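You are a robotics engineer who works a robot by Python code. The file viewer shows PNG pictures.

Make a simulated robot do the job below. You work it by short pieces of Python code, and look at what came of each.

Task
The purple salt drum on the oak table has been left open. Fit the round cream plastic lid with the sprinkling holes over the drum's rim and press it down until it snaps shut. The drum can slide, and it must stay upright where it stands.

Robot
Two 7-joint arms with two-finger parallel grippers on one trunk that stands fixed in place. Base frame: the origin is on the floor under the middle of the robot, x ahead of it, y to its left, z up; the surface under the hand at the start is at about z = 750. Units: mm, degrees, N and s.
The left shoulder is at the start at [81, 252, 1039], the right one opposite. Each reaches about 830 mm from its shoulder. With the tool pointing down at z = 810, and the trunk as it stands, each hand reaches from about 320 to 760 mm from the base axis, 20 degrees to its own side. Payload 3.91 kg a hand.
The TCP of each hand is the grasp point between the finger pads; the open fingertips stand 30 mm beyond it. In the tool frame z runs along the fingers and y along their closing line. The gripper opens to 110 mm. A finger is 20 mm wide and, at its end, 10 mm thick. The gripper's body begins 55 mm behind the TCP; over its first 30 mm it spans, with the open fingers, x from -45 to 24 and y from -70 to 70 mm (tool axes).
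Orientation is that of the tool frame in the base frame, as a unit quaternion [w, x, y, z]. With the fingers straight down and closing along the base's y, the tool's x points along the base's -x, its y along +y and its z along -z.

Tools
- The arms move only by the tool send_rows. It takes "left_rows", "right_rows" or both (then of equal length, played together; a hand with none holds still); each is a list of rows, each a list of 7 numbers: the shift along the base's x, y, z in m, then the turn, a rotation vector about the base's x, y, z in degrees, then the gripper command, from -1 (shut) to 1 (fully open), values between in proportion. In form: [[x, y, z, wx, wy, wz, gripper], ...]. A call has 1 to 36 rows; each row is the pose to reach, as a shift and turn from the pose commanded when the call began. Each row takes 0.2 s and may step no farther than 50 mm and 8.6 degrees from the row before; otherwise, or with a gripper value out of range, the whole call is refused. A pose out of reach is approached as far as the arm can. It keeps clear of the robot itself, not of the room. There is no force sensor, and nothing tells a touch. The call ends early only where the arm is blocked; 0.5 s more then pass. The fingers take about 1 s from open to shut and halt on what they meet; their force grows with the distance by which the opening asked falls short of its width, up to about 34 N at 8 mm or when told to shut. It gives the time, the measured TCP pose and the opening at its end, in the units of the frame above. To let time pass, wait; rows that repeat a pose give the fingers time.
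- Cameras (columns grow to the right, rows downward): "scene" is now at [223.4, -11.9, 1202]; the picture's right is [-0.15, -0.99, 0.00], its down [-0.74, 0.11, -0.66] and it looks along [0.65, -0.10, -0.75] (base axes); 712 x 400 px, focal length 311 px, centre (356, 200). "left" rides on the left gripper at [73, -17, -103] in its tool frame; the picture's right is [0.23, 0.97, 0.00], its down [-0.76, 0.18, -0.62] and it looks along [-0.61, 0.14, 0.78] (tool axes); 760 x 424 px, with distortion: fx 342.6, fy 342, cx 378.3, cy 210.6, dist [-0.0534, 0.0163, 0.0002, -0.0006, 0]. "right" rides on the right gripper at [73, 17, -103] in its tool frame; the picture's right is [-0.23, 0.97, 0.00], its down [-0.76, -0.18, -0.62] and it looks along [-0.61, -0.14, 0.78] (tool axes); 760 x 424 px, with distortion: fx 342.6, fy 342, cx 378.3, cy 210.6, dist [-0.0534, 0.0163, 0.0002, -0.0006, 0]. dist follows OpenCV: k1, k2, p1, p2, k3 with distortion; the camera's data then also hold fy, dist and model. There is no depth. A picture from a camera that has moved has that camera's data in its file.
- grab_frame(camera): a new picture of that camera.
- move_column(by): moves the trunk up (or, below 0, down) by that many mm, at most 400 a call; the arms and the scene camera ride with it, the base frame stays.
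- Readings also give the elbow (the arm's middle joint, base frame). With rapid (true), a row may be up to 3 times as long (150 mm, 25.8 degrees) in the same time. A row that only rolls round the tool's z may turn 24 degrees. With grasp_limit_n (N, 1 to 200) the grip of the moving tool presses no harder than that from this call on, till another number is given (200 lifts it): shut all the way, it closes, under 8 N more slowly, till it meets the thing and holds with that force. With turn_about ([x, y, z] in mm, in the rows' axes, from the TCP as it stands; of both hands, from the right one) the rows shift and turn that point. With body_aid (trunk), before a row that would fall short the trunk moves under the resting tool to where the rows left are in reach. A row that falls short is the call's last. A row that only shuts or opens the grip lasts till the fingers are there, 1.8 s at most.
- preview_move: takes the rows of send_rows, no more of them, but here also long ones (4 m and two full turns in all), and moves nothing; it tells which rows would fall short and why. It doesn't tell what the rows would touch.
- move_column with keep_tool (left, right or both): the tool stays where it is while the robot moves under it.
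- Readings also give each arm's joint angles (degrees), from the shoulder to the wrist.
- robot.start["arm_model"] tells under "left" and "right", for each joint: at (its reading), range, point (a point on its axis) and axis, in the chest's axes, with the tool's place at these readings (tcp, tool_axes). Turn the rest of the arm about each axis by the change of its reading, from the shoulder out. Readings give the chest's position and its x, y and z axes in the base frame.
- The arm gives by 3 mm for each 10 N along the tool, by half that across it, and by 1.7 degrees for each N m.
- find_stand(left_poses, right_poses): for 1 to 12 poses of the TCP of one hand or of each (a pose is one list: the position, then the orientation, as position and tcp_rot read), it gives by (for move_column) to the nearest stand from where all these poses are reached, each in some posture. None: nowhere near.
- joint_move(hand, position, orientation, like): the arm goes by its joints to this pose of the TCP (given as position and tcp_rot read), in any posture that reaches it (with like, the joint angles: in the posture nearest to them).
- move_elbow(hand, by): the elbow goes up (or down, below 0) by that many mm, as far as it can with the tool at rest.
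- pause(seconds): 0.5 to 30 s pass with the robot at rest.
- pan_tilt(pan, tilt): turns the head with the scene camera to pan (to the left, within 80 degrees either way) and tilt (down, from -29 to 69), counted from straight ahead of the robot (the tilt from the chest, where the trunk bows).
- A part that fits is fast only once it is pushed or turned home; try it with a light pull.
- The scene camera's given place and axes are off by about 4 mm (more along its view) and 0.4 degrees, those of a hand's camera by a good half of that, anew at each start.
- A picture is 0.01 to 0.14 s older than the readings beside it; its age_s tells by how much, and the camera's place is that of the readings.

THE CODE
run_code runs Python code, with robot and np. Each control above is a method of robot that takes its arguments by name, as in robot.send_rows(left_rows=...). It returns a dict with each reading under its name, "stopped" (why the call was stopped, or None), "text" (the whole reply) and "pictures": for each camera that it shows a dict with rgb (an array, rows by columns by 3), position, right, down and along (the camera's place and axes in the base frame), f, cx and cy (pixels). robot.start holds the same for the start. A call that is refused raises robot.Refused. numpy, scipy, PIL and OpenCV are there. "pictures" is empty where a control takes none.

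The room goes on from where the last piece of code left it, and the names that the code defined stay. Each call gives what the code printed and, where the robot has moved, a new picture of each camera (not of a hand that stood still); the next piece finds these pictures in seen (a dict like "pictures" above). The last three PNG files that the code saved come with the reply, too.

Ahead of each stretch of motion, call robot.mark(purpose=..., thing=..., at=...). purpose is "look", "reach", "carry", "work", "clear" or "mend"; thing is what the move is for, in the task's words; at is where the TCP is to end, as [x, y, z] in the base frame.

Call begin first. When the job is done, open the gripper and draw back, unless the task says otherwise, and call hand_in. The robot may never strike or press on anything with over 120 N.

Request:
begin()

```text
The code runs in /workdir/runs/start0.
time_s: 0.0
left_position: [417.1, 112.7, 1082.1]
left_tcp_rot: [0.0, 0.001, 1.0, 0.0]
left_grip_width: 110.0
left_joint angles: [139.9, 28.6, -67.0, 106.4, 114.4, -114.1, 86.1]
left_elbow: [368.2, 387.2, 1138.9]
right_position: [586.7, -252.4, 1033.2]
right_tcp_rot: [-0.001, 0.001, 1.0, -0.001]
right_grip_width: 110.0
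right_joint angles: [132.2, 35.3, -70.7, 77.2, -88.3, 115.2, -136.5]
right_elbow: [366.7, -417.0, 1091.6]
trunk travel left (down, up): [-300.0, 214.0]
chest position: [64.1, 0.3, 1049.6]
chest axes: [[0.8328, 0.0, -0.5536], [0.0, 1.0, 0.0], [0.5536, 0.0, 0.8328]]
head pan, tilt: [-8.6, 48.6]
at 0 s; pictures: scene, right, left
```

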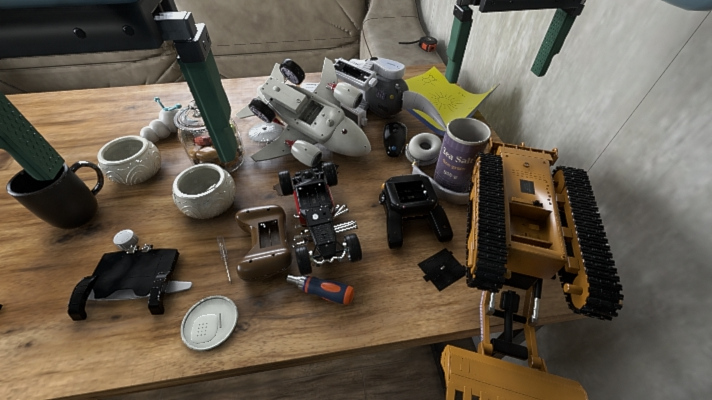

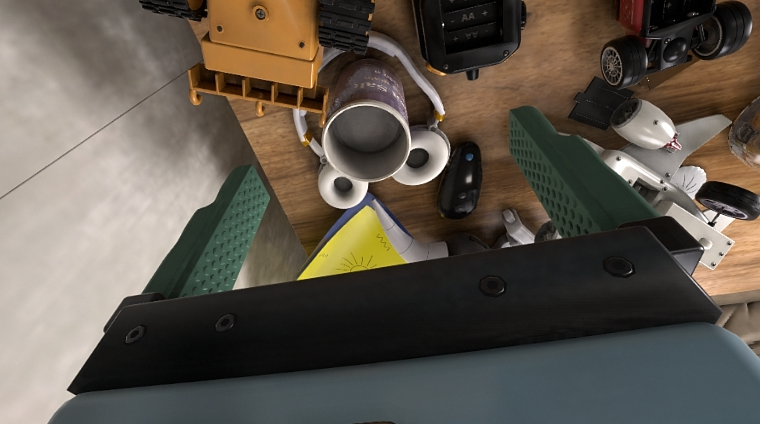

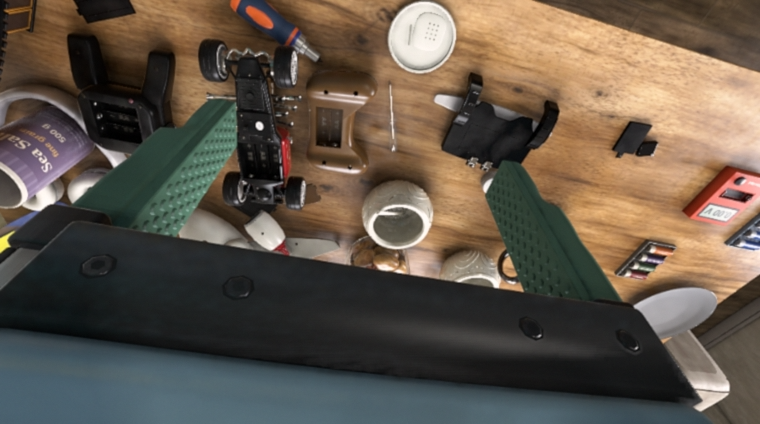

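```python
from PIL import Image
import cv2
S=robot.start
print(S.keys())
for k,v in S['pictures'].items():
    print(k,{a:(b if a!='rgb' else b.shape) for a,b in v.items()})
print(S['arm_model'])
def crop(p,box,s,name):
    im=Image.fromarray(p['rgb']).crop(box); im=im.resize((im.width*s,im.height*s),Image.BICUBIC); im.save(name)
P=S['pictures']
crop(P['scene'],(160,275,260,365),9,'a.png')
crop(P['left'],(372,0,472,85),9,'b.png')
crop(P['scene'],(390,95,520,225),7,'c.png')
```

```text
dict_keys(['stopped', 'text', 'time_s', 'left_position', 'left_tcp_rot', 'left_grip_width', 'left_joint angles', 'left_elbow', 'right_position', 'right_tcp_rot', 'right_grip_width', 'right_joint angles', 'right_elbow', 'trunk travel left (down, up)', 'chest position', 'chest axes', 'head pan, tilt', 'pictures', 'arm_model'])
scene {'position': array([ 223.4,  -11.9, 1202. ]), 'right': array([-0.15  , -0.9887,  0.    ]), 'down': array([-0.7418,  0.1125, -0.6612]), 'along': array([ 0.6537, -0.0992, -0.7502]), 'f': 310.6, 'cx': 356.0, 'cy': 200.0, 'age_s': 0.028, 'rgb': (400, 712, 3)}
right {'position': array([ 512. , -234.5, 1135.8]), 'right': array([ 2.254e-01,  9.743e-01, -9.000e-04]), 'down': array([ 0.7619, -0.1757,  0.6235]), 'along': array([ 0.6073, -0.1413, -0.7818]), 'f': 342.6, 'cx': 378.3, 'cy': 210.6, 'fy': 342.0, 'dist': array([-0.0534,  0.0163,  0.0002, -0.0006,  0.    ]), 'model': 'radial', 'age_s': 0.039, 'rgb': (424, 760, 3)}
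left {'position': array([ 343.8,   97.2, 1185.7]), 'right': array([-2.259e-01,  9.742e-01,  3.000e-04]), 'down': array([0.7625, 0.1765, 0.6224]), 'along': array([ 0.6063,  0.1408, -0.7826]), 'f': 342.6, 'cx': 378.3, 'cy': 210.6, 'fy': 342.0, 'dist': array([-0.0534,  0.0163,  0.0002, -0.0006,  0.    ]), 'model': 'radial', 'age_s': 0.046, 'rgb': (424, 760, 3)}
{'left': {'at': [139.9, 28.6, -67.0, 106.4, 114.4, -114.12, 86.06], 'range': [[-66.0, 170.0], [-23.0, 147.0], [-147.0, 147.0], [2.0, 144.0], [-164.0, 164.0], [-115.0, 115.0], [-172.0, 172.0]], 'point': [[20.0, 182.0, 0.0], [20.0, 252.0, 0.0], [76.5, 299.8, 67.0], [207.8, 387.1, 241.1], [206.8, 304.5, 302.3], [170.5, 114.3, 380.7], [200.9, 114.3, 334.9]], 'axis': [[0.0, -1.0, 0.0], [-0.7649, 0.0, 0.6442], [-0.5656, -0.4788, -0.6715], [0.8246, -0.343, -0.4499], [0.174, 0.9105, -0.3752], [-0.8309, -0.0687, -0.5522], [-0.5535, 0.0001, 0.8328]], 'slides': [False, False, False, False, False, False, False], 'tcp': [275.6, 114.3, 222.5], 'tool_axes': [[-0.8328, 0.0001, -0.5535], [0.0001, 1.0, 0.0], [0.5535, -0.0001, -0.8328]]}, 'right': {'at': [132.19, 35.31, -70.66, 77.19, -88.27, 115.16, -136.54], 'range': [[-66.0, 170.0], [-23.0, 147.0], [-147.0, 147.0], [2.0, 144.0], [-164.0, 164.0], [-115.0, 115.0], [-172.0, 172.0]], 'point': [[20.0, -182.0, 0.0], [20.0, -252.0, 0.0], [80.4, -309.7, 54.7], [226.7, -421.3, 200.7], [273.7, -382.1, 283.3], [338.7, -252.0, 433.2], [369.2, -252.0, 387.5]], 'axis': [[0.0, -1.0, 0.0], [0.6715, 0.0, -0.741], [0.6047, -0.578, 0.548], [-0.7755, -0.2703, 0.5706], [0.3112, 0.6227, 0.7179], [-0.5725, 0.7258, -0.3814], [0.5543, -0.0001, -0.8323]], 'slides': [False, False, False, False, False, False, False], 'tcp': [444.1, -252.0, 275.1], 'tool_axes': [[-0.8323, 0.0, -0.5543], [0.0, 1.0, -0.0001], [0.5543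, -0.0001, -0.8323]]}}
at 0 s; pictures: a.png, b.png, c.png
```

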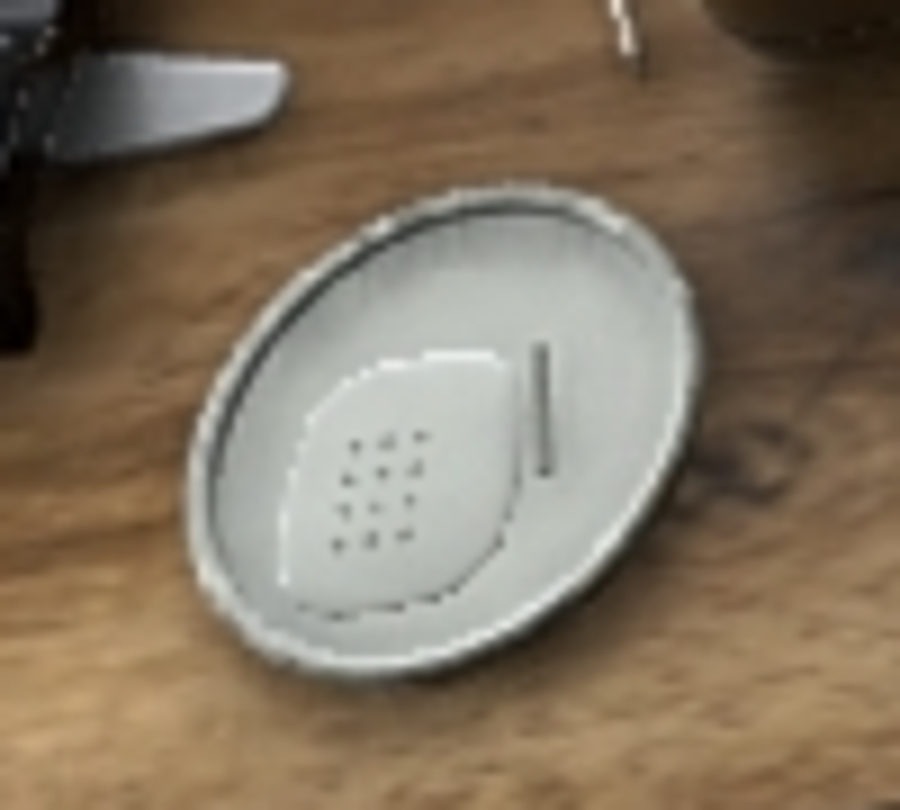

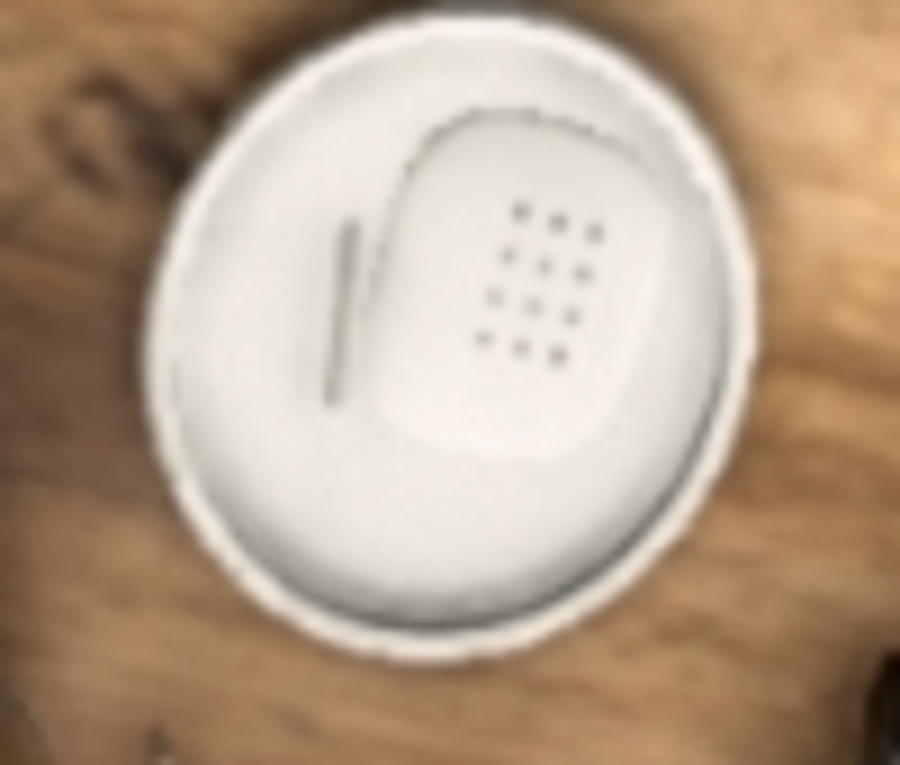

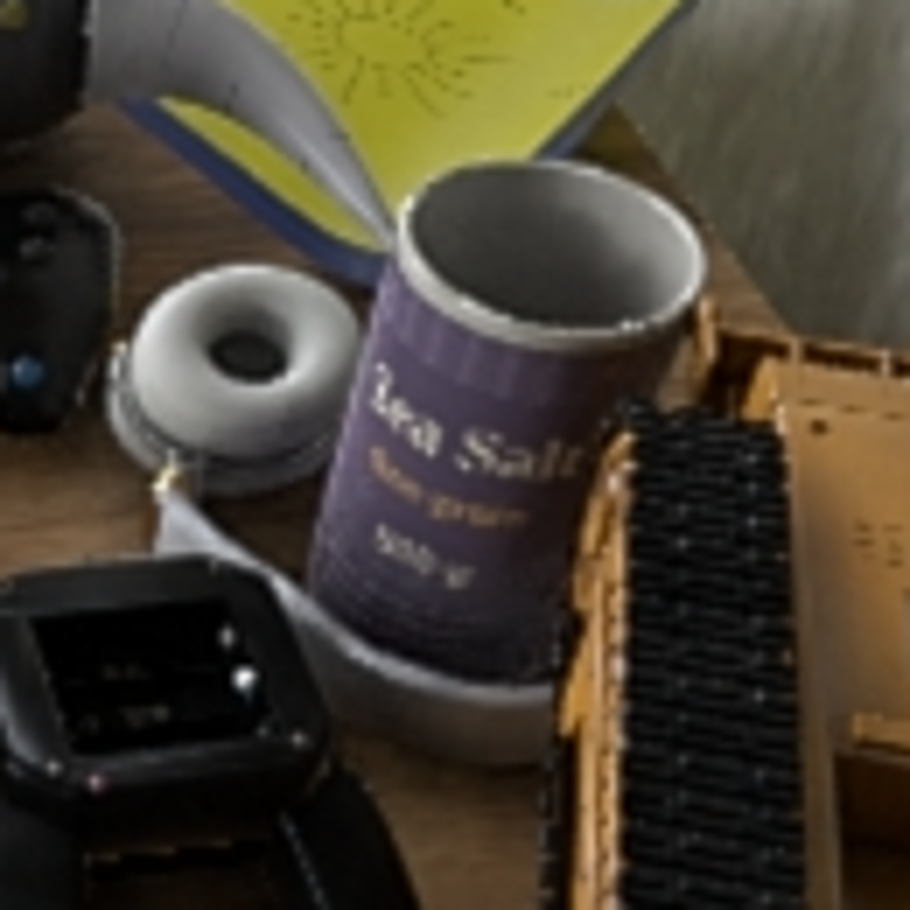

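```python
from scipy.optimize import least_squares
from scipy.spatial.transform import Rotation as Rot
from scipy.ndimage import map_coordinates
from PIL import ImageDraw
def axes(p): return np.array([p['right'],p['down'],p['along']],float)
def Kd(p):
    return np.array([[p['f'],0,p['cx']],[0,p.get('fy',p['f']),p['cy']],[0,0,1.]]), np.array(p.get('dist',np.zeros(5)),float)
def proj(p,X):
    X=np.atleast_2d(X).astype(float); c=(X-p['position'])@axes(p).T
    K,d=Kd(p); u,_=cv2.projectPoints(c,np.zeros(3),np.zeros(3),K,d); return u.reshape(-1,2)
def ray(p,uv):
    K,d=Kd(p); n=cv2.undistortPoints(np.array(uv,float).reshape(-1,1,2),K,d).reshape(-1,2)
    r=np.c_[n,np.ones(len(n))]@axes(p); return r/np.linalg.norm(r,axis=1)[:,None]
def onz(p,uv,z):
    r=ray(p,uv); return p['position']+r*((z-p['position'][2])/r[:,2])[:,None]
def tri(obs):
    A=np.zeros((3,3));b=np.zeros(3)
    for p,uv in obs:
        r=ray(p,uv)[0];M=np.eye(3)-np.outer(r,r);A+=M;b+=M@p['position']
    X=np.linalg.solve(A,b); return X,[ (proj(p,X)[0]-uv).round(1) for p,uv in obs]
def circ(c,r,n=72):
    t=np.linspace(0,2*np.pi,n,endpoint=False); return np.c_[c[0]+r*np.cos(t),c[1]+r*np.sin(t),np.full(n,c[2])]
def view(p,box,s,name,curves=(),gam=1):
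    a=p['rgb']
    if gam!=1: a=(255*(a/255.)**gam).astype(np.uint8)
    im=Image.fromarray(a).crop(box); im=im.resize((im.width*s,im.height*s),Image.BICUBIC); d=ImageDraw.Draw(im)
    for X,col in curves:
        for u,v in (proj(p,X)+0.5-np.array(box[:2]))*s: d.ellipse([u-1.2,v-1.2,u+1.2,v+1.2],fill=col)
    im.save(name)
def px(box,s,pts): return np.array(pts,float)/s+np.array(box[:2])-0.5
# holes corners
a=px((160,275),9,[(355,446),(421,436),(405,535),(338,545),(541,343),(546,475)])
b=px((372,0),9,[(558,356),(484,339),(521,211),(595,233),(331,405),(352,220)])
for i in range(6): print(tri([(P['scene'],a[i]),(P['left'],b[i])]))
crop(P['right'],(290,30,460,215),5,'a.png')
crop(P['left'],(0,80,130,230),6,'b.png')
```

```text
(array([412.14159414, 179.4706452 , 763.21633695]), [array([ 1.2, -1.1]), array([ 1.6, -0.9])])
(array([412.47396154, 169.85568771, 762.65287599]), [array([ 1.2, -1.1]), array([ 1.6, -0.9])])
(array([397.38466173, 169.82682327, 762.64368466]), [array([ 1.2, -1.1]), array([ 1.6, -0.9])])
(array([397.59692792, 179.69000783, 762.25769526]), [array([ 1.3, -1.2]), array([ 1.7, -1. ])])
(array([424.23996464, 153.02333943, 763.85109033]), [array([ 1.1, -1.1]), array([ 1.5, -0.9])])
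(array([403.09846065, 149.66066497, 763.38550198]), [array([ 1.1, -1.1]), array([ 1.5, -0.9])])
at 0 s; pictures: a.png, b.png
```

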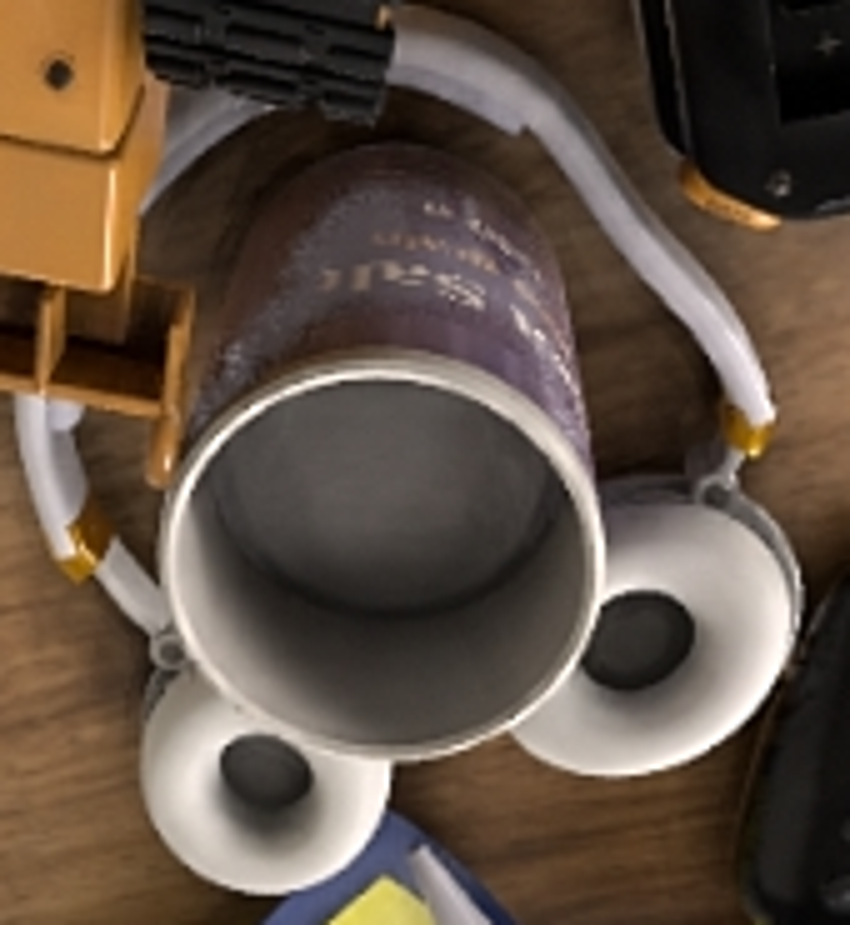

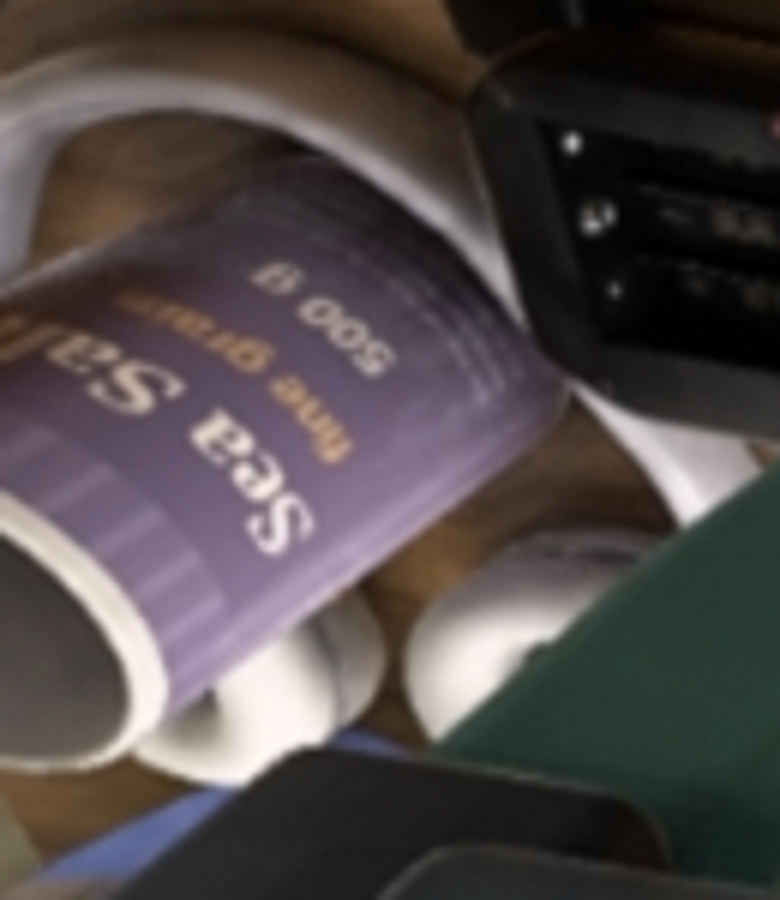

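```python
def fitcirc(obs,x0,fixz=None):
    def res(x):
        z=x[2] if fixz is None else fixz
        out=[]
        for p,uv in obs:
            X=onz(p,uv,z); out+=list(np.hypot(X[:,0]-x[0],X[:,1]-x[1])-x[3])
        return np.array(out)
    r=least_squares(res,x0); return r.x.round(2),np.std(r.fun).round(2)
# lid top rim, centre line of the bright ring
ls=px((160,275),9,[(510,193),(620,212),(688,305),(678,420),(620,520),(520,608),(380,662),(270,645),(203,570),(200,470),(255,345),(380,228)])
ll=px((372,0),9,[(470,25),(620,75),(720,190),(745,310),(700,470),(580,595),(430,645),(280,600),(180,480),(158,360),(200,205),(320,70)])
print(fitcirc([(P['scene'],ls),(P['left'],ll)],[410,160,765,35]))
for z in (758,762,766,770): print(z,fitcirc([(P['scene'],ls)],[410,160,765,35],z),fitcirc([(P['left'],ll)],[410,160,765,35],z))
# drum rim: inner edge
ds=px((390,95),7,[(412,232),(440,183),(520,165),(610,183),(680,230),(697,275),(665,312),(590,326),(500,312),(435,272)])
dr=px((290,30),5,[(380,378),(490,410),(565,490),(590,570),(565,655),(490,725),(400,748),(290,722),(205,645),(182,560),(210,465),(290,398)])
dl=px((0,80),6,[(0,518),(70,580),(118,660),(125,715),(95,752),(30,762)])
print(fitcirc([(P['scene'],ds),(P['right'],dr)],[590,-250,860,35]))
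print(fitcirc([(P['left'],dl),(P['right'],dr)],[590,-250,860,35]))
for z in (850,860,870,880): print(z,fitcirc([(P['scene'],ds)],[590,-250,860,35],z),fitcirc([(P['right'],dr)],[590,-250,860,35],z))
```

```text
(array([414.4 , 165.45, 765.48,  36.32]), np.float64(1.52))
758 (array([ 416.27,  169.88, 1648.22,   36.85]), np.float64(0.85)) (array([ 417.01,  165.32, -118.31,   36.97]), np.float64(0.47))
762 (array([414.54, 168.24, 765.01,  36.51]), np.float64(0.84)) (array([ 416.33,  164.68, 1648.22,   36.63]), np.float64(0.46))
766 (array([412.8 , 166.6 , 766.6 ,  36.18]), np.float64(0.83)) (array([415.64, 164.05, 762.02,  36.28]), np.float64(0.46))
770 (array([411.06, 164.97, 765.  ,  35.85]), np.float64(0.83)) (array([414.96, 163.41, 766.72,  35.94]), np.float64(0.46))
(array([ 643.03, -275.35,  874.68,   34.36]), np.float64(0.46))
(array([ 636.82, -274.19,  884.69,   32.83]), np.float64(1.62))
850 (array([ 674.56, -295.29,  864.76,   36.78]), np.float64(0.58)) (array([ 655.49, -279.15,  727.54,   37.74]), np.float64(0.36))
860 (array([ 661.74, -287.24,  764.8 ,   35.74]), np.float64(0.56)) (array([ 650.47, -277.58,  827.44,   36.42]), np.float64(0.34))
870 (array([ 648.92, -279.19,  860.  ,   34.69]), np.float64(0.55)) (array([ 645.45, -276.02,  860.  ,   35.1 ]), np.float64(0.33))
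880 (array([ 636.11, -271.14,  892.68,   33.65]), np.float64(0.53)) (array([ 640.43, -274.46,  855.95,   33.78]), np.float64(0.32))
at 0 s; pictures: none, as the robot has not moved
```

```python
crop(P['scene'],(440,110,600,230),6,'a.png')
crop(P['right'],(130,0,420,150),4,'b.png')
def ortho(p,x0,x1,y0,y1,z,s=3):
    xs=np.arange(x1,x0,-1/s); ys=np.arange(y1,y0,-1/s)
    X,Y=np.meshgrid(xs,ys,indexing='ij'); uv=proj(p,np.c_[X.ravel(),Y.ravel(),np.full(X.size,z)]).reshape(X.shape+(2,)).astype(np.float32)
    im=cv2.remap(p['rgb'],uv[...,0],uv[...,1],cv2.INTER_CUBIC)
    im=Image.fromarray(im); d=ImageDraw.Draw(im)
    for x in range(int(np.ceil(x0/50)*50),int(x1),50): d.line([(0,(x1-x)*s),(im.width,(x1-x)*s)],fill=(0,255,255)); d.text((2,(x1-x)*s),str(x),fill=(255,255,0))
    for y in range(int(np.ceil(y0/50)*50),int(y1),50): d.line([((y1-y)*s,0),((y1-y)*s,im.height)],fill=(0,255,255)); d.text(((y1-y)*s+2,2),str(y),fill=(255,255,0))
    return im
ortho(P['left'],320,560,20,320,750).save('c.png')
```

```text
at 0 s; pictures: a.png, b.png, c.png
```

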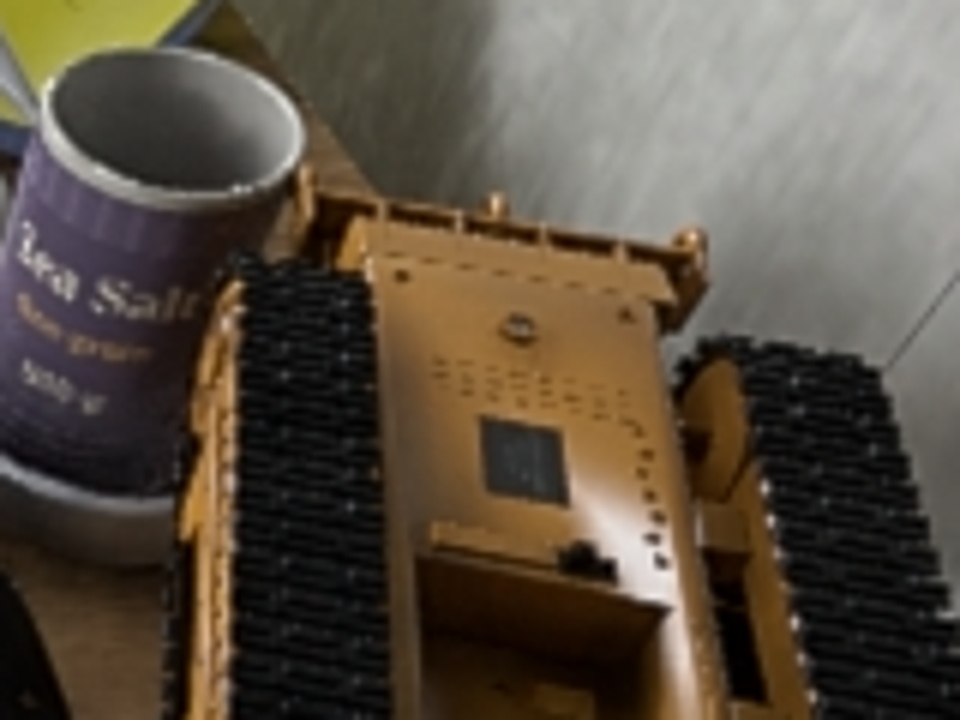

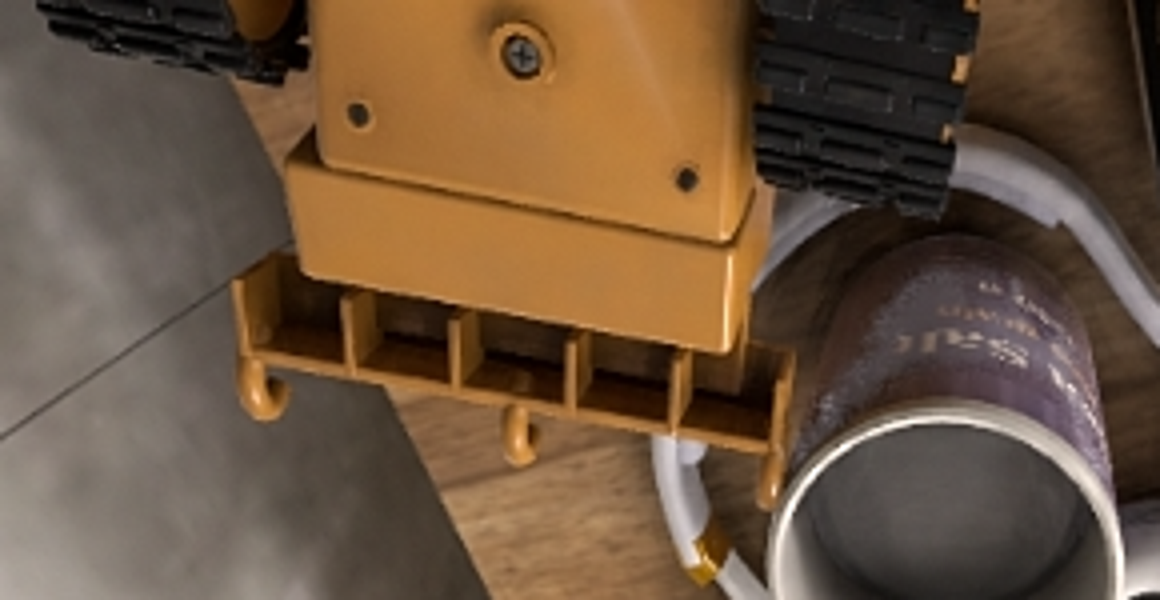

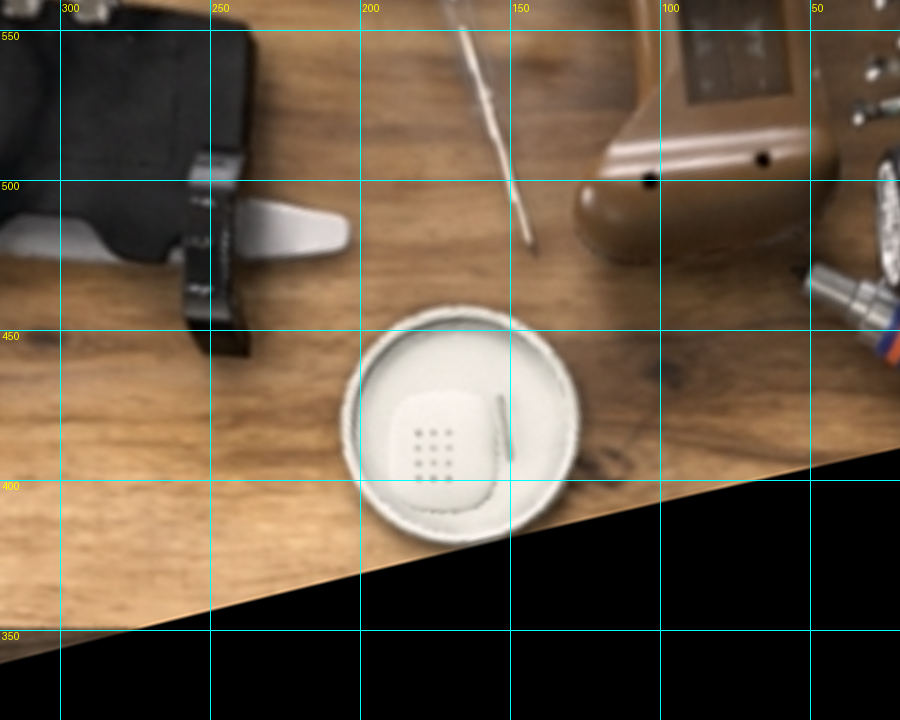

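```python
a=px((440,110),6,[(401,275),(519,327),(626,317),(305,172),(498,198),(693,235),(240,262),(358,218)])
b=px((130,0),4,[(686,178),(521,57),(358,115),(768,500),(518,455),(262,410),(945,170),(728,345)])
for i in range(len(a)):
    X,e=tri([(P['scene'],a[i]),(P['right'],b[i])]);print(X.round(1),e)
# table height from wood knot
print(tri([(P['scene'],px((160,275),9,[(745,465)])[0]),(P['left'],px((372,0),9,[(115,135)])[0])]))
def quat(yaw,tilt=None):
    R=Rot.from_euler('z',yaw,degrees=True)*Rot.from_quat([0,1,0,0]); q=R.as_quat(); return [q[3],q[0],q[1],q[2]]
p0=np.array(S['right_position'])
for yaw in (0,20,40,60):
    d=(np.array([415,165,783])-p0)/1000
    d1=(np.array([415,165,900])-p0)/1000
    try:
        r=robot.preview_move(right_rows=[[*d1,0,0,yaw,1],[*d,0,0,yaw,1]]); print(yaw,r['text'])
    except Exception as e: print(yaw,e)
```

```text
[ 553.1 -297.2  887.8] [array([0.3, 0.1]), array([0.7, 0.3])]
[ 529.3 -316.5  888.5] [array([0.3, 0. ]), array([0.6, 0.2])]
[ 530.9 -347.3  886.3] [array([ 0.3, -0. ]), array([0.7, 0.2])]
[ 619.3 -307.7  869.3] [array([0.3, 0.1]), array([0.5, 0.2])]
[ 596.8 -353.4  872.1] [array([ 0., -0.]), array([-0.,  0.])]
[ 576.4 -401.4  869.4] [array([-0.2, -0. ]), array([-0.4, -0. ])]
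[ 560.6 -254.8  891.4] [array([-0.2, -0.1]), array([-0.5, -0.2])]
[ 583.  -301.6  882.1] [array([0.2, 0. ]), array([0.3, 0.1])]
(array([400.26073387, 119.22331391, 763.72242588]), [array([ 1.3, -1.4]), array([ 1.8, -1.2])])
0 right hand would fall short: row 1, 2 (row 1: the arm would meet the other arm; short by 151.0 mm and 0.0 degrees; another posture of the arm reaches the last pose; with body_aid the robot looks for a place from which the rows are in reach)
20 right hand would fall short: row 1, 2 (row 1: the arm would meet the other arm; short by 151.0 mm and 6.0 degrees; another posture of the arm reaches the last pose; with body_aid the robot looks for a place from which the rows are in reach)
40 right hand would fall short: row 1, 2 (row 1: the arm would meet the other arm; short by 151.0 mm and 13.0 degrees; another posture of the arm reaches the last pose; with body_aid the robot looks for a place from which the rows are in reach)
60 right hand would fall short: row 1, 2 (row 1: the arm would meet the other arm; short by 151.0 mm and 19.0 degrees; another posture of the arm reaches the last pose; with body_aid the robot looks for a place from which the rows are in reach)
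at 0 s; pictures: scene
```

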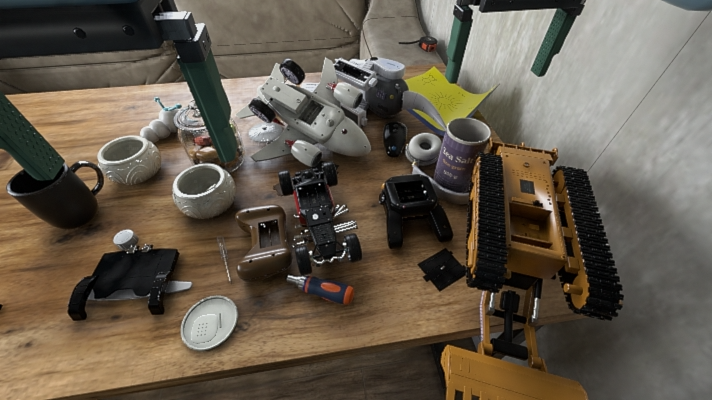

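```python
def ease(n):
    t=np.arange(1,n+1)/n; return 0.5*(t+ (1-np.cos(np.pi*t))/2)*0+ (0.35*t+0.65*(1-np.cos(np.pi*t))/2)
def line(d,w,g0,g1,n,s=None):
    s=ease(n) if s is None else s
    return [[*(np.array(d,float)*k/1000),*(np.array(w,float)*k),g0+(g1-g0)*k] for k in s]
def G(w): return w/55-1
n=14
L=line([-10,290,0],[0,0,0],1,1,n,np.r_[ease(9),np.ones(n-9)])
tgt=np.array([413,165,875.])
R=line(tgt-p0,[0,0,30],1,G(100),n)
print(np.abs(np.diff(np.array(R)[:,:3],axis=0)).max(), np.linalg.norm(np.diff(np.array(R)[:,:3],axis=0),axis=1).max(),np.linalg.norm(np.diff(np.array(L)[:,:3],axis=0),axis=1).max())
extra=[[*(np.array([415,165,783])-p0)/1000,0,0,30,0.8],[*(np.array([430,130,900])-p0)/1000,0,0,30,0.4],[*(np.array([643,-275,970])-p0)/1000,0,0,30,0.4],[*(np.array([643,-275,880])-p0)/1000,0,0,30,0.4]]
r=robot.preview_move(right_rows=R+extra,left_rows=L+[L[-1]]*4); print(r['text'])
```

```text
0.040621077295843855 0.04661398472841696 0.04403661704698589
right hand would fall short: row 17, 18 (row 17: joint 7 at its end (1 is at the shoulder); short by 29.0 mm and 0.0 degrees; another posture of the arm reaches the last pose; with body_aid the robot looks for a place from which the rows are in reach)
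at 0 s; pictures: scene
```

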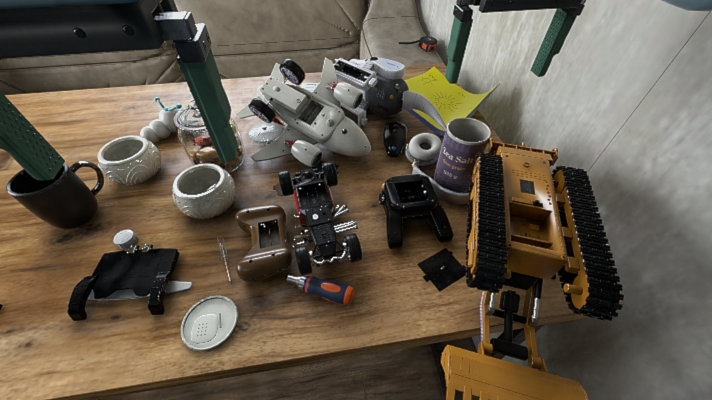

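```python
for y2 in (10,15,20):
    extra=[[*(np.array([415,165,783])-p0)/1000,0,0,30,0.8],[*(np.array([430,130,900])-p0)/1000,0,0,30,0.4],[*(np.array([643,-275,970])-p0)/1000,0,0,y2,0.4],[*(np.array([643,-275,880])-p0)/1000,0,0,y2,0.4]]
    r=robot.preview_move(right_rows=R+extra,left_rows=L+[L[-1]]*4); print(y2,r['text'])
```

```text
10 every row is in reach
15 every row is in reach
20 every row is in reach
at 0 s; pictures: scene
```

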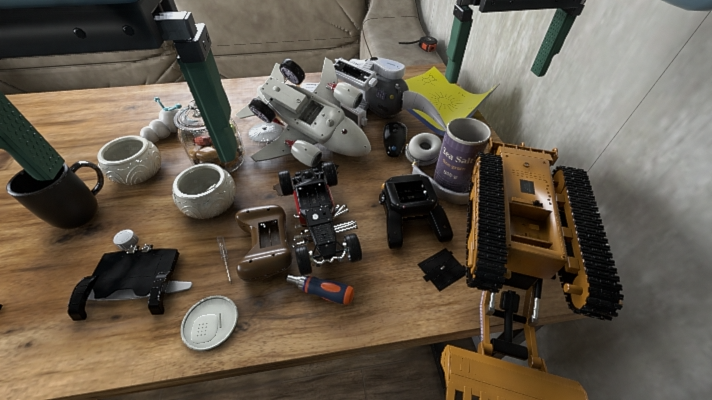

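```python
tgt=np.array([414,165,850.])
R=line(tgt-p0,[0,0,15],1,G(100),n)
extra=[[*(np.array([415,165,780])-p0)/1000,0,0,15,0.8],[*(np.array([430,130,900])-p0)/1000,0,0,15,0.4],[*(np.array([643,-275,970])-p0)/1000,0,0,15,0.4],[*(np.array([643,-275,880])-p0)/1000,0,0,15,0.4]]
r=robot.preview_move(right_rows=R+extra,left_rows=L+[L[-1]]*4); print(r['text'])
if 'every row' in r['text']:
    robot.mark(purpose='reach',thing='round cream plastic lid',at=tgt.tolist())
    r1=robot.send_rows(right_rows=R,left_rows=L); print(r1['text'])
```

```text
every row is in reach
time_s: 3.4
left_position: [408.1, 404.4, 1082.7]
left_tcp_rot: [0.0, 0.001, 1.0, 0.0]
left_grip_width: 110.0
left_joint angles: [168.6, 70.9, -101.0, 106.5, 114.1, -115.6, 39.6]
left_elbow: [184.8, 557.7, 1128.7]
right_position: [412.9, 162.8, 850.3]
right_tcp_rot: [-0.002, -0.128, 0.992, 0.001]
right_grip_width: 100.0
right_joint angles: [125.7, -13.4, -91.6, 79.2, -87.5, 88.1, -102.2]
right_elbow: [396.7, -147.5, 1047.2]
left joints allow a turn about the tool's z of: [210.0, -130.0]
right joints allow a turn about the tool's z of: [30.0, -70.0]
trunk travel left (down, up): [-300.0, 214.0]
chest position: [64.7, -0.8, 1048.6]
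chest axes: [[0.8318, 0.0001, -0.5551], [-0.0001, 1.0, 0.0002], [0.5551, -0.0001, 0.8318]]
head pan, tilt: [-8.6, 48.6]
at 3 s; pictures: scene, right, left
```

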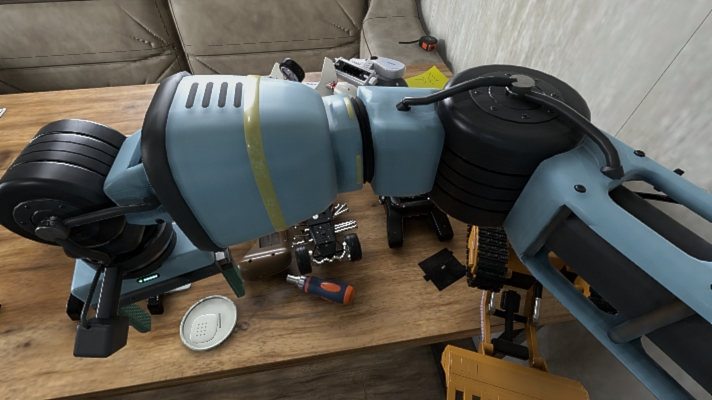

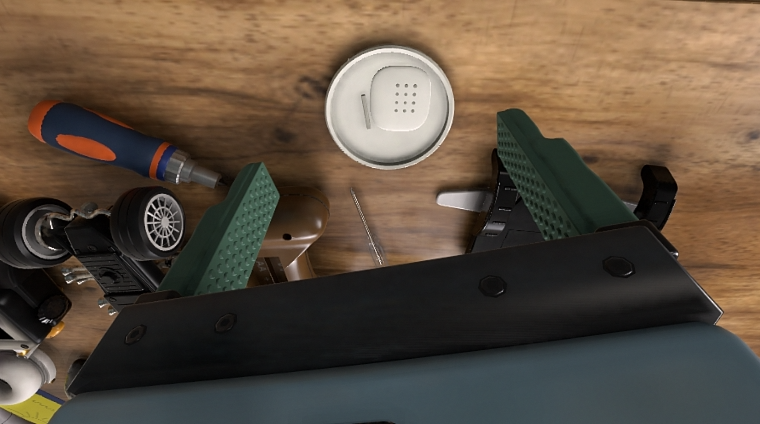

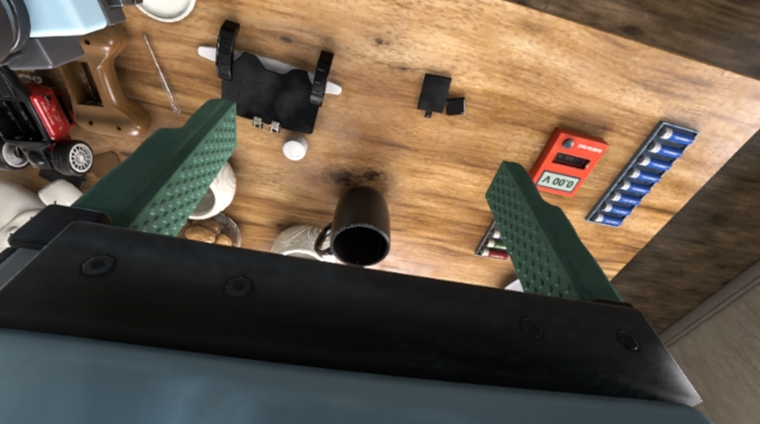

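```python
P1=dict(seen)
for k,v in P1.items(): print(k,v['position'],v['along'])
crop(P1['right'],(315,30,465,180),6,'a.png')
crop(P1['left'],(110,0,220,60),8,'b.png')
def match_height(pa,pb,xc,yc,h=30,zs=np.arange(735,775,1.)):
    # best z and residual shift between two ortho views
    def o(p,z,hh):
        xs=np.arange(xc-hh,xc+hh,.5); ys=np.arange(yc-hh,yc+hh,.5); X,Y=np.meshgrid(xs,ys,indexing='ij')
        uv=proj(p,np.c_[X.ravel(),Y.ravel(),np.full(X.size,z)]).reshape(X.shape+(2,)).astype(np.float32)
        g=cv2.remap(cv2.cvtColor(p['rgb'],cv2.COLOR_RGB2GRAY).astype(np.float32),uv[...,0],uv[...,1],cv2.INTER_CUBIC)
        return cv2.GaussianBlur(g,(0,0),1.5)-cv2.GaussianBlur(g,(0,0),12)
    A=o(pa,750,h+14);B=o(pb,750,h)
    m=cv2.matchTemplate(A,B,cv2.TM_CCOEFF_NORMED); i,j=np.unravel_index(m.argmax(),m.shape)
    sh=(np.array([i,j])-28)*.5
    ua=proj(pa,[xc+sh[0],yc+sh[1],750])[0]; ub=proj(pb,[xc,yc,750])[0]
    X,e=tri([(pa,ua),(pb,ub)])
    return round(float(m.max()),2),sh,X.round(1),e
for xy in [(420,95),(400,260),(370,90),(380,300),(500,180)]:
    print(xy)
    print('  left0-right1',match_height(P['left'],P1['right'],*xy,h=20))
    print('  scene-right1',match_height(P['scene'],P1['right'],*xy,h=20))
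for xy in [(480,420),(560,390),(420,360),(420,450),(440,300)]:
    print(xy,'left0-left1',match_height(P['left'],P1['left'],*xy,h=20))
```

```text
scene [ 223.9  -12.  1200. ] [ 0.6537 -0.099  -0.7502]
right [337.3 160.6 951.4] [ 0.6206  0.0199 -0.7839]
left [ 334.9  386.8 1185.7] [ 0.6063  0.1429 -0.7823]
(420, 95)
  left0-right1 (0.79, array([-1. , -4.5]), array([421.8,  91.4, 742. ]), [array([0.7, 1.5]), array([-1.9, -2.2])])
  scene-right1 (0.93, array([-1.5,  1. ]), array([418.6,  95.7, 751.6]), [array([-0. , -0.5]), array([ 0. , -1.2])])
(400, 260)
  left0-right1 (0.53, array([-0.5, -3. ]), array([397.8, 254.8, 758.6]), [array([ 1. , -0.3]), array([-1.9,  0.8])])
  scene-right1 (0.53, array([-1.5,  1. ]), array([399.4, 260.8, 749.5]), [array([ 0.6, -0.6]), array([ 1.3, -1.2])])
(370, 90)
  left0-right1 (0.05, array([  8.5, -13.5]), array([380.1,  73.6, 701.5]), [array([-0.1, -2.3]), array([1.6, 3.8])])
  scene-right1 (0.8, array([-10.5,   4. ]), array([364.3,  92.5, 752.4]), [array([ 0.9, -4.5]), array([  1.2, -11.4])])
(380, 300)
  left0-right1 (0.92, array([-1. , -2.5]), array([378. , 293.1, 759.8]), [array([ 0.2, -0.1]), array([-0.3,  0.3])])
  scene-right1 (0.91, array([-2.5,  1. ]), array([384.4, 314.7, 729.5]), [array([0.4, 0. ]), array([0.7, 0.1])])
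(500, 180)
  left0-right1 (0.78, array([-0.5, -2. ]), array([499.9, 179.1, 749.6]), [array([0.7, 0.4]), array([-1.2, -0.4])])
  scene-right1 (0.74, array([-2.,  4.]), array([491. , 179. , 761.3]), [array([0. , 0.1]), array([0.1, 0.2])])
(480, 420) left0-left1 (0.91, array([1.5, 2. ]), array([479.8, 419.8, 752.7]), [array([ 0.2, -0.5]), array([-0.1,  0.6])])
(560, 390) left0-left1 (0.4, array([ 0., 13.]), array([550.5, 389.9, 768.7]), [array([ 0.1, -0.1]), array([-0. ,  0.1])])
(420, 360) left0-left1 (0.85, array([1.5, 3. ]), array([419.9, 360.3, 754.3]), [array([ 0.3, -0.6]), array([-0.1,  0.7])])
(420, 450) left0-left1 (0.76, array([2. , 2.5]), array([420.3, 449.6, 753.4]), [array([ 0.4, -0.8]), array([-0.2,  0.9])])
(440, 300) left0-left1 (0.94, array([2. , 2.5]), array([440.1, 300.7, 753.6]), [array([ 0.3, -0.8]), array([-0.1,  0.9])])
at 3 s; pictures: a.png, b.png
```

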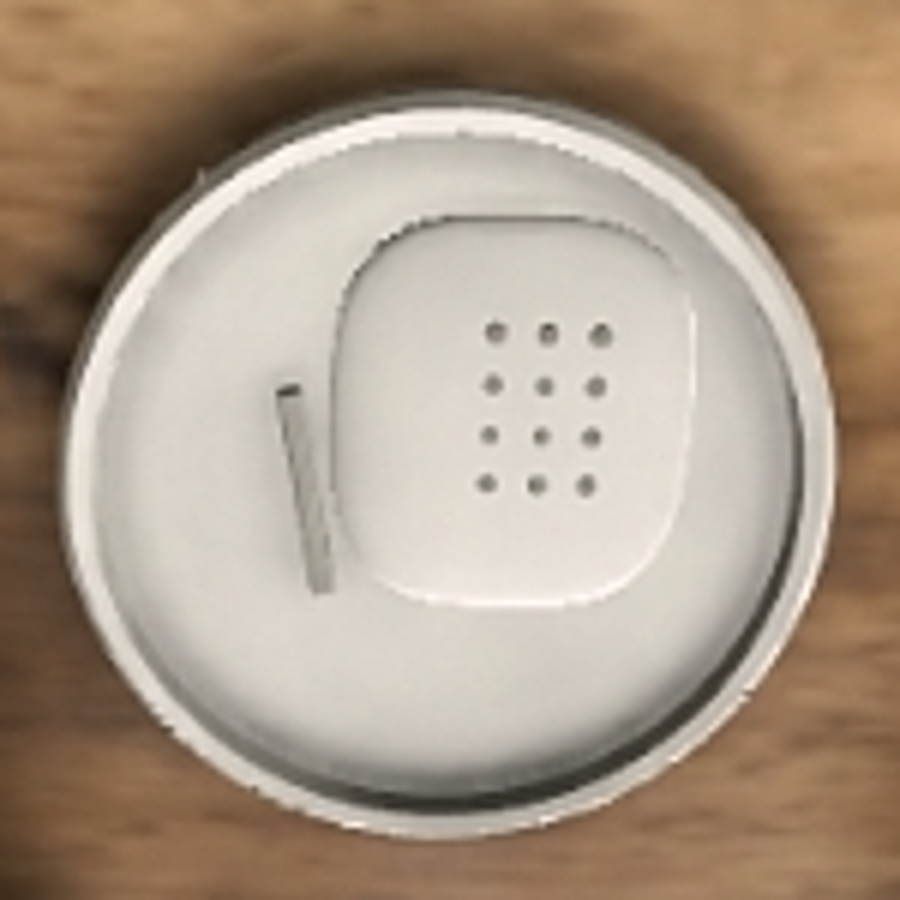

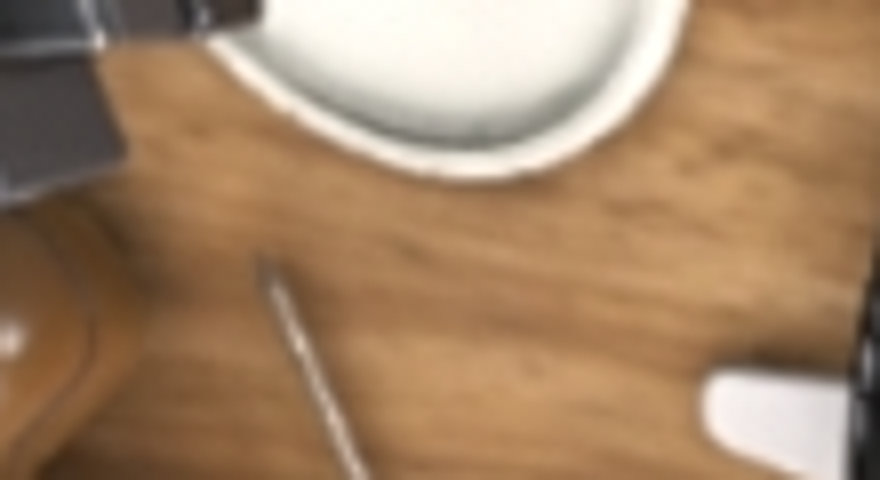

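```python
hr=px((315,30),6,[(586,485),(487,483),(496,332),(601,335)])
hs=px((160,275),9,[(355,446),(421,436),(405,535),(338,545)])
hl=px((372,0),9,[(558,356),(484,339),(521,211),(595,233)])
for i in range(4): print(tri([(P['scene'],hs[i]),(P1['right'],hr[i])]),tri([(P['left'],hl[i]),(P1['right'],hr[i])]))
def edges(p,c,r,z,angs,dr=2.5,sign=-1,ch=None):
    g=p['rgb'].astype(float)[...,2] if ch is None else ch
    out=[]
    rs=np.arange(r-dr,r+dr,0.05)
    for a in np.radians(angs):
        X=np.c_[c[0]+rs*np.cos(a),c[1]+rs*np.sin(a),np.full(len(rs),z)]; uv=proj(p,X)
        v=map_coordinates(g,[uv[:,1],uv[:,0]],order=3,mode='nearest'); d=sign*np.gradient(v)
        out.append(uv[d.argmax()])
    return np.array(out)
lo=px((315,30),6,[(450,108),(640,150),(780,275),(834,450),(790,630),(650,780),(450,838),(250,790),(110,650),(68,490),(110,320),(250,165)])
for z in (756,760,764): print(z,fitcirc([(P1['right'],lo)],[410,160,765,35],z))
print(fitcirc([(P1['right'],lo)],[410,160,765,35],760))
crop(P1['right'],(200,145,300,245),8,'a.png');crop(P1['right'],(480,95,580,195),8,'b.png')
```

```text
(array([413.97508939, 183.34650164, 757.78670857]), [array([ 0.1, -0.6]), array([ 0.2, -1.3])]) (array([415.73517827, 181.8874871 , 753.48769739]), [array([1.4, 1. ]), array([-3.1, -1.3])])
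(array([414.35476235, 173.69412205, 757.03219543]), [array([ 0. , -0.6]), array([ 0.2, -1.3])]) (array([416.56579879, 172.22554323, 751.19664754]), [array([1.3, 1.2]), array([-2.9, -1.6])])
(array([399.61804813, 173.86066283, 756.21582997]), [array([ 0.2, -0.7]), array([ 0.4, -1.7])]) (array([401.16304502, 172.22610494, 751.1507984 ]), [array([1.3, 1.3]), array([-3. , -1.9])])
(array([399.64084885, 183.81240761, 756.13367745]), [array([ 0.2, -0.7]), array([ 0.5, -1.7])]) (array([401.09050869, 182.18535702, 751.92833411]), [array([1.5, 1.2]), array([-3.2, -1.6])])
756 (array([418.72, 170.26, 765.  ,  37.99]), np.float64(0.19))
760 (array([417.05, 170.06, 765.  ,  37.21]), np.float64(0.18))
764 (array([415.39, 169.86, 765.  ,  36.43]), np.float64(0.18))
(array([417.05, 170.06, 765.  ,  37.21]), np.float64(0.18))
at 3 s; pictures: a.png, b.png
```

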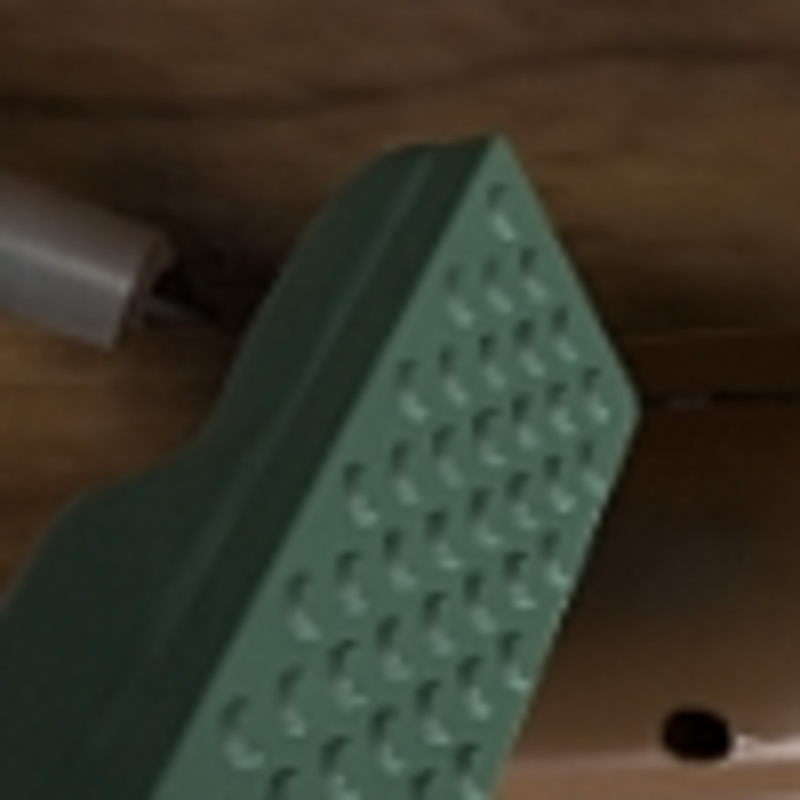

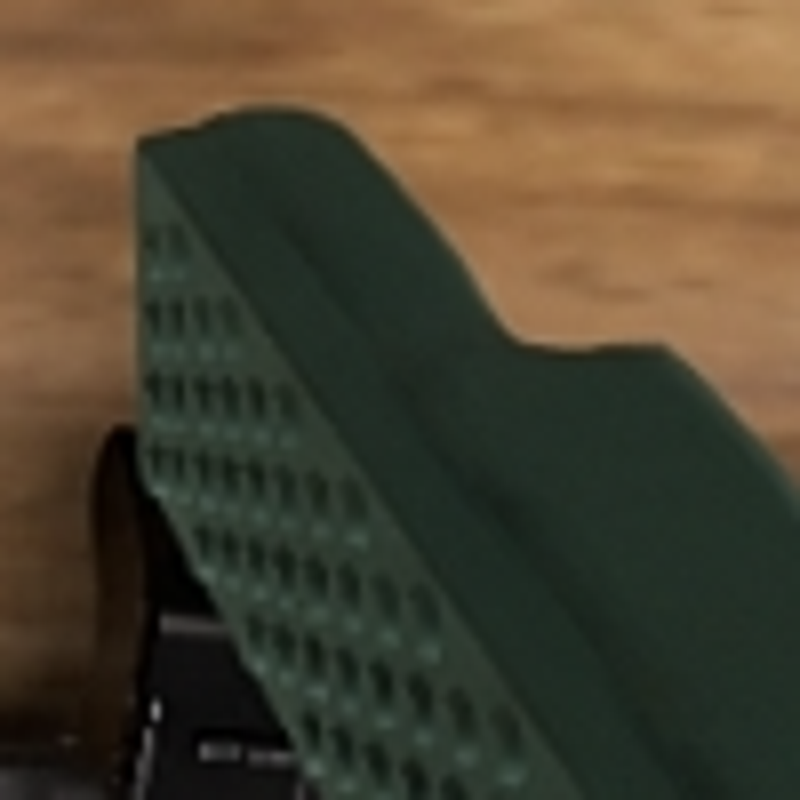

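```python
def Rq(q): return Rot.from_quat([q[1],q[2],q[3],q[0]]).as_matrix()
def tool(r): return np.array(r['right_position'],float),Rq(r['right_tcp_rot'])
T,Rm=tool(r1)
tips=np.array([[10,-50,30],[-10,-50,30],[10,50,30],[-10,50,30]],float)
print(proj(P1['right'],T+tips@Rm.T))
obs=np.r_[px((200,145),8,[(500,134),(642,408)]),px((480,95),8,[(138,140),(142,475)])]
print(obs)
for z in (28,30,32):
    print(z,((onz(P1['right'],obs,T[2]-z)-T)@Rm).round(1))
print((P1['right']['position']-T)@Rm, axes(P1['right'])@Rm)
T0,Rm0=tool(S)
print((P['right']['position']-T0)@Rm0, axes(P['right'])@Rm0)
```

```text
[[262.47168931 163.41750516]
 [280.37148548 198.67118753]
 [492.87715895 114.62495152]
 [494.15703751 156.95578198]]
[[262.    161.25 ]
 [279.75  195.5  ]
 [496.75  112.   ]
 [497.25  153.875]]
28 [[ 12.1 -48.6  27.9]
 [ -6.8 -48.4  27.9]
 [ 11.7  51.1  28.2]
 [ -7.5  50.9  28.1]]
30 [[ 11.1 -49.7  29.9]
 [ -8.1 -49.4  29.8]
 [ 10.7  51.6  30.2]
 [ -8.8  51.4  30.1]]
32 [[ 10.1 -50.7  31.9]
 [ -9.3 -50.5  31.8]
 [  9.7  52.1  32.2]
 [-10.1  51.9  32.1]]
[  74.05681986   17.31406853 -100.78303658] [[-0.22674201  0.97394762 -0.00151143]
 [-0.76067605 -0.17810631 -0.62417294]
 [-0.60822838 -0.14023632  0.78130122]]
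[  74.94053108   17.54527366 -102.48580474] [[-0.22345035  0.97474825 -0.0014979 ]
 [-0.76100295 -0.17542527 -0.62467178]
 [-0.60914248 -0.13852089  0.78086338]]
at 3 s; pictures: none, as the robot has not moved
```

```python
print({k:v['position'] for k,v in r1['pictures'].items()})
g=robot.grab_frame(camera='right'); print(g['text']); print(g.keys()); print(g['pictures']['right']['position'],g['pictures']['right']['along'])
```

```text
{}
taken
dict_keys(['stopped', 'text', 'taken', 'pictures'])
[337.3 160.6 951.4] [ 0.6206  0.0199 -0.7839]
at 3 s; pictures: none, as the robot has not moved
```

```python
cmd=np.array([414,165,850.])
d=np.array([5.0,6.3,-68.0])
s=ease(7); sx=np.minimum(1,s*1.7)
rows=[[d[0]*a/1000,d[1]*a/1000,d[2]*k/1000,0,0,0,G(100-8*k)] for k,a in zip(s,sx)]
robot.mark(purpose='reach',thing='round cream plastic lid',at=(cmd+d).tolist())
r2=robot.send_rows(right_rows=rows); cmd=cmd+d; print(r2['text'])
```

```text
time_s: 5.5
left_position: [408.2, 404.5, 1082.6]
left_tcp_rot: [0.0, 0.001, 1.0, 0.0]
left_grip_width: 110.0
left_joint angles: [168.3, 71.0, -101.2, 106.6, 113.9, -115.4, 39.6]
left_elbow: [182.3, 557.1, 1129.1]
right_position: [417.7, 170.3, 782.0]
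right_tcp_rot: [0.0, -0.132, 0.991, 0.001]
right_grip_width: 92.4
right_joint angles: [117.7, -15.4, -95.7, 74.9, -94.5, 84.5, -104.2]
right_elbow: [391.3, -132.3, 1005.0]
right joints allow a turn about the tool's z of: [280.0, -60.0]
trunk travel left (down, up): [-300.0, 214.0]
chest position: [63.7, 0.3, 1049.5]
chest axes: [[0.8327, 0.0, -0.5537], [0.0, 1.0, 0.0], [0.5537, 0.0, 0.8327]]
head pan, tilt: [-8.6, 48.6]
at 5 s; pictures: scene, right
```

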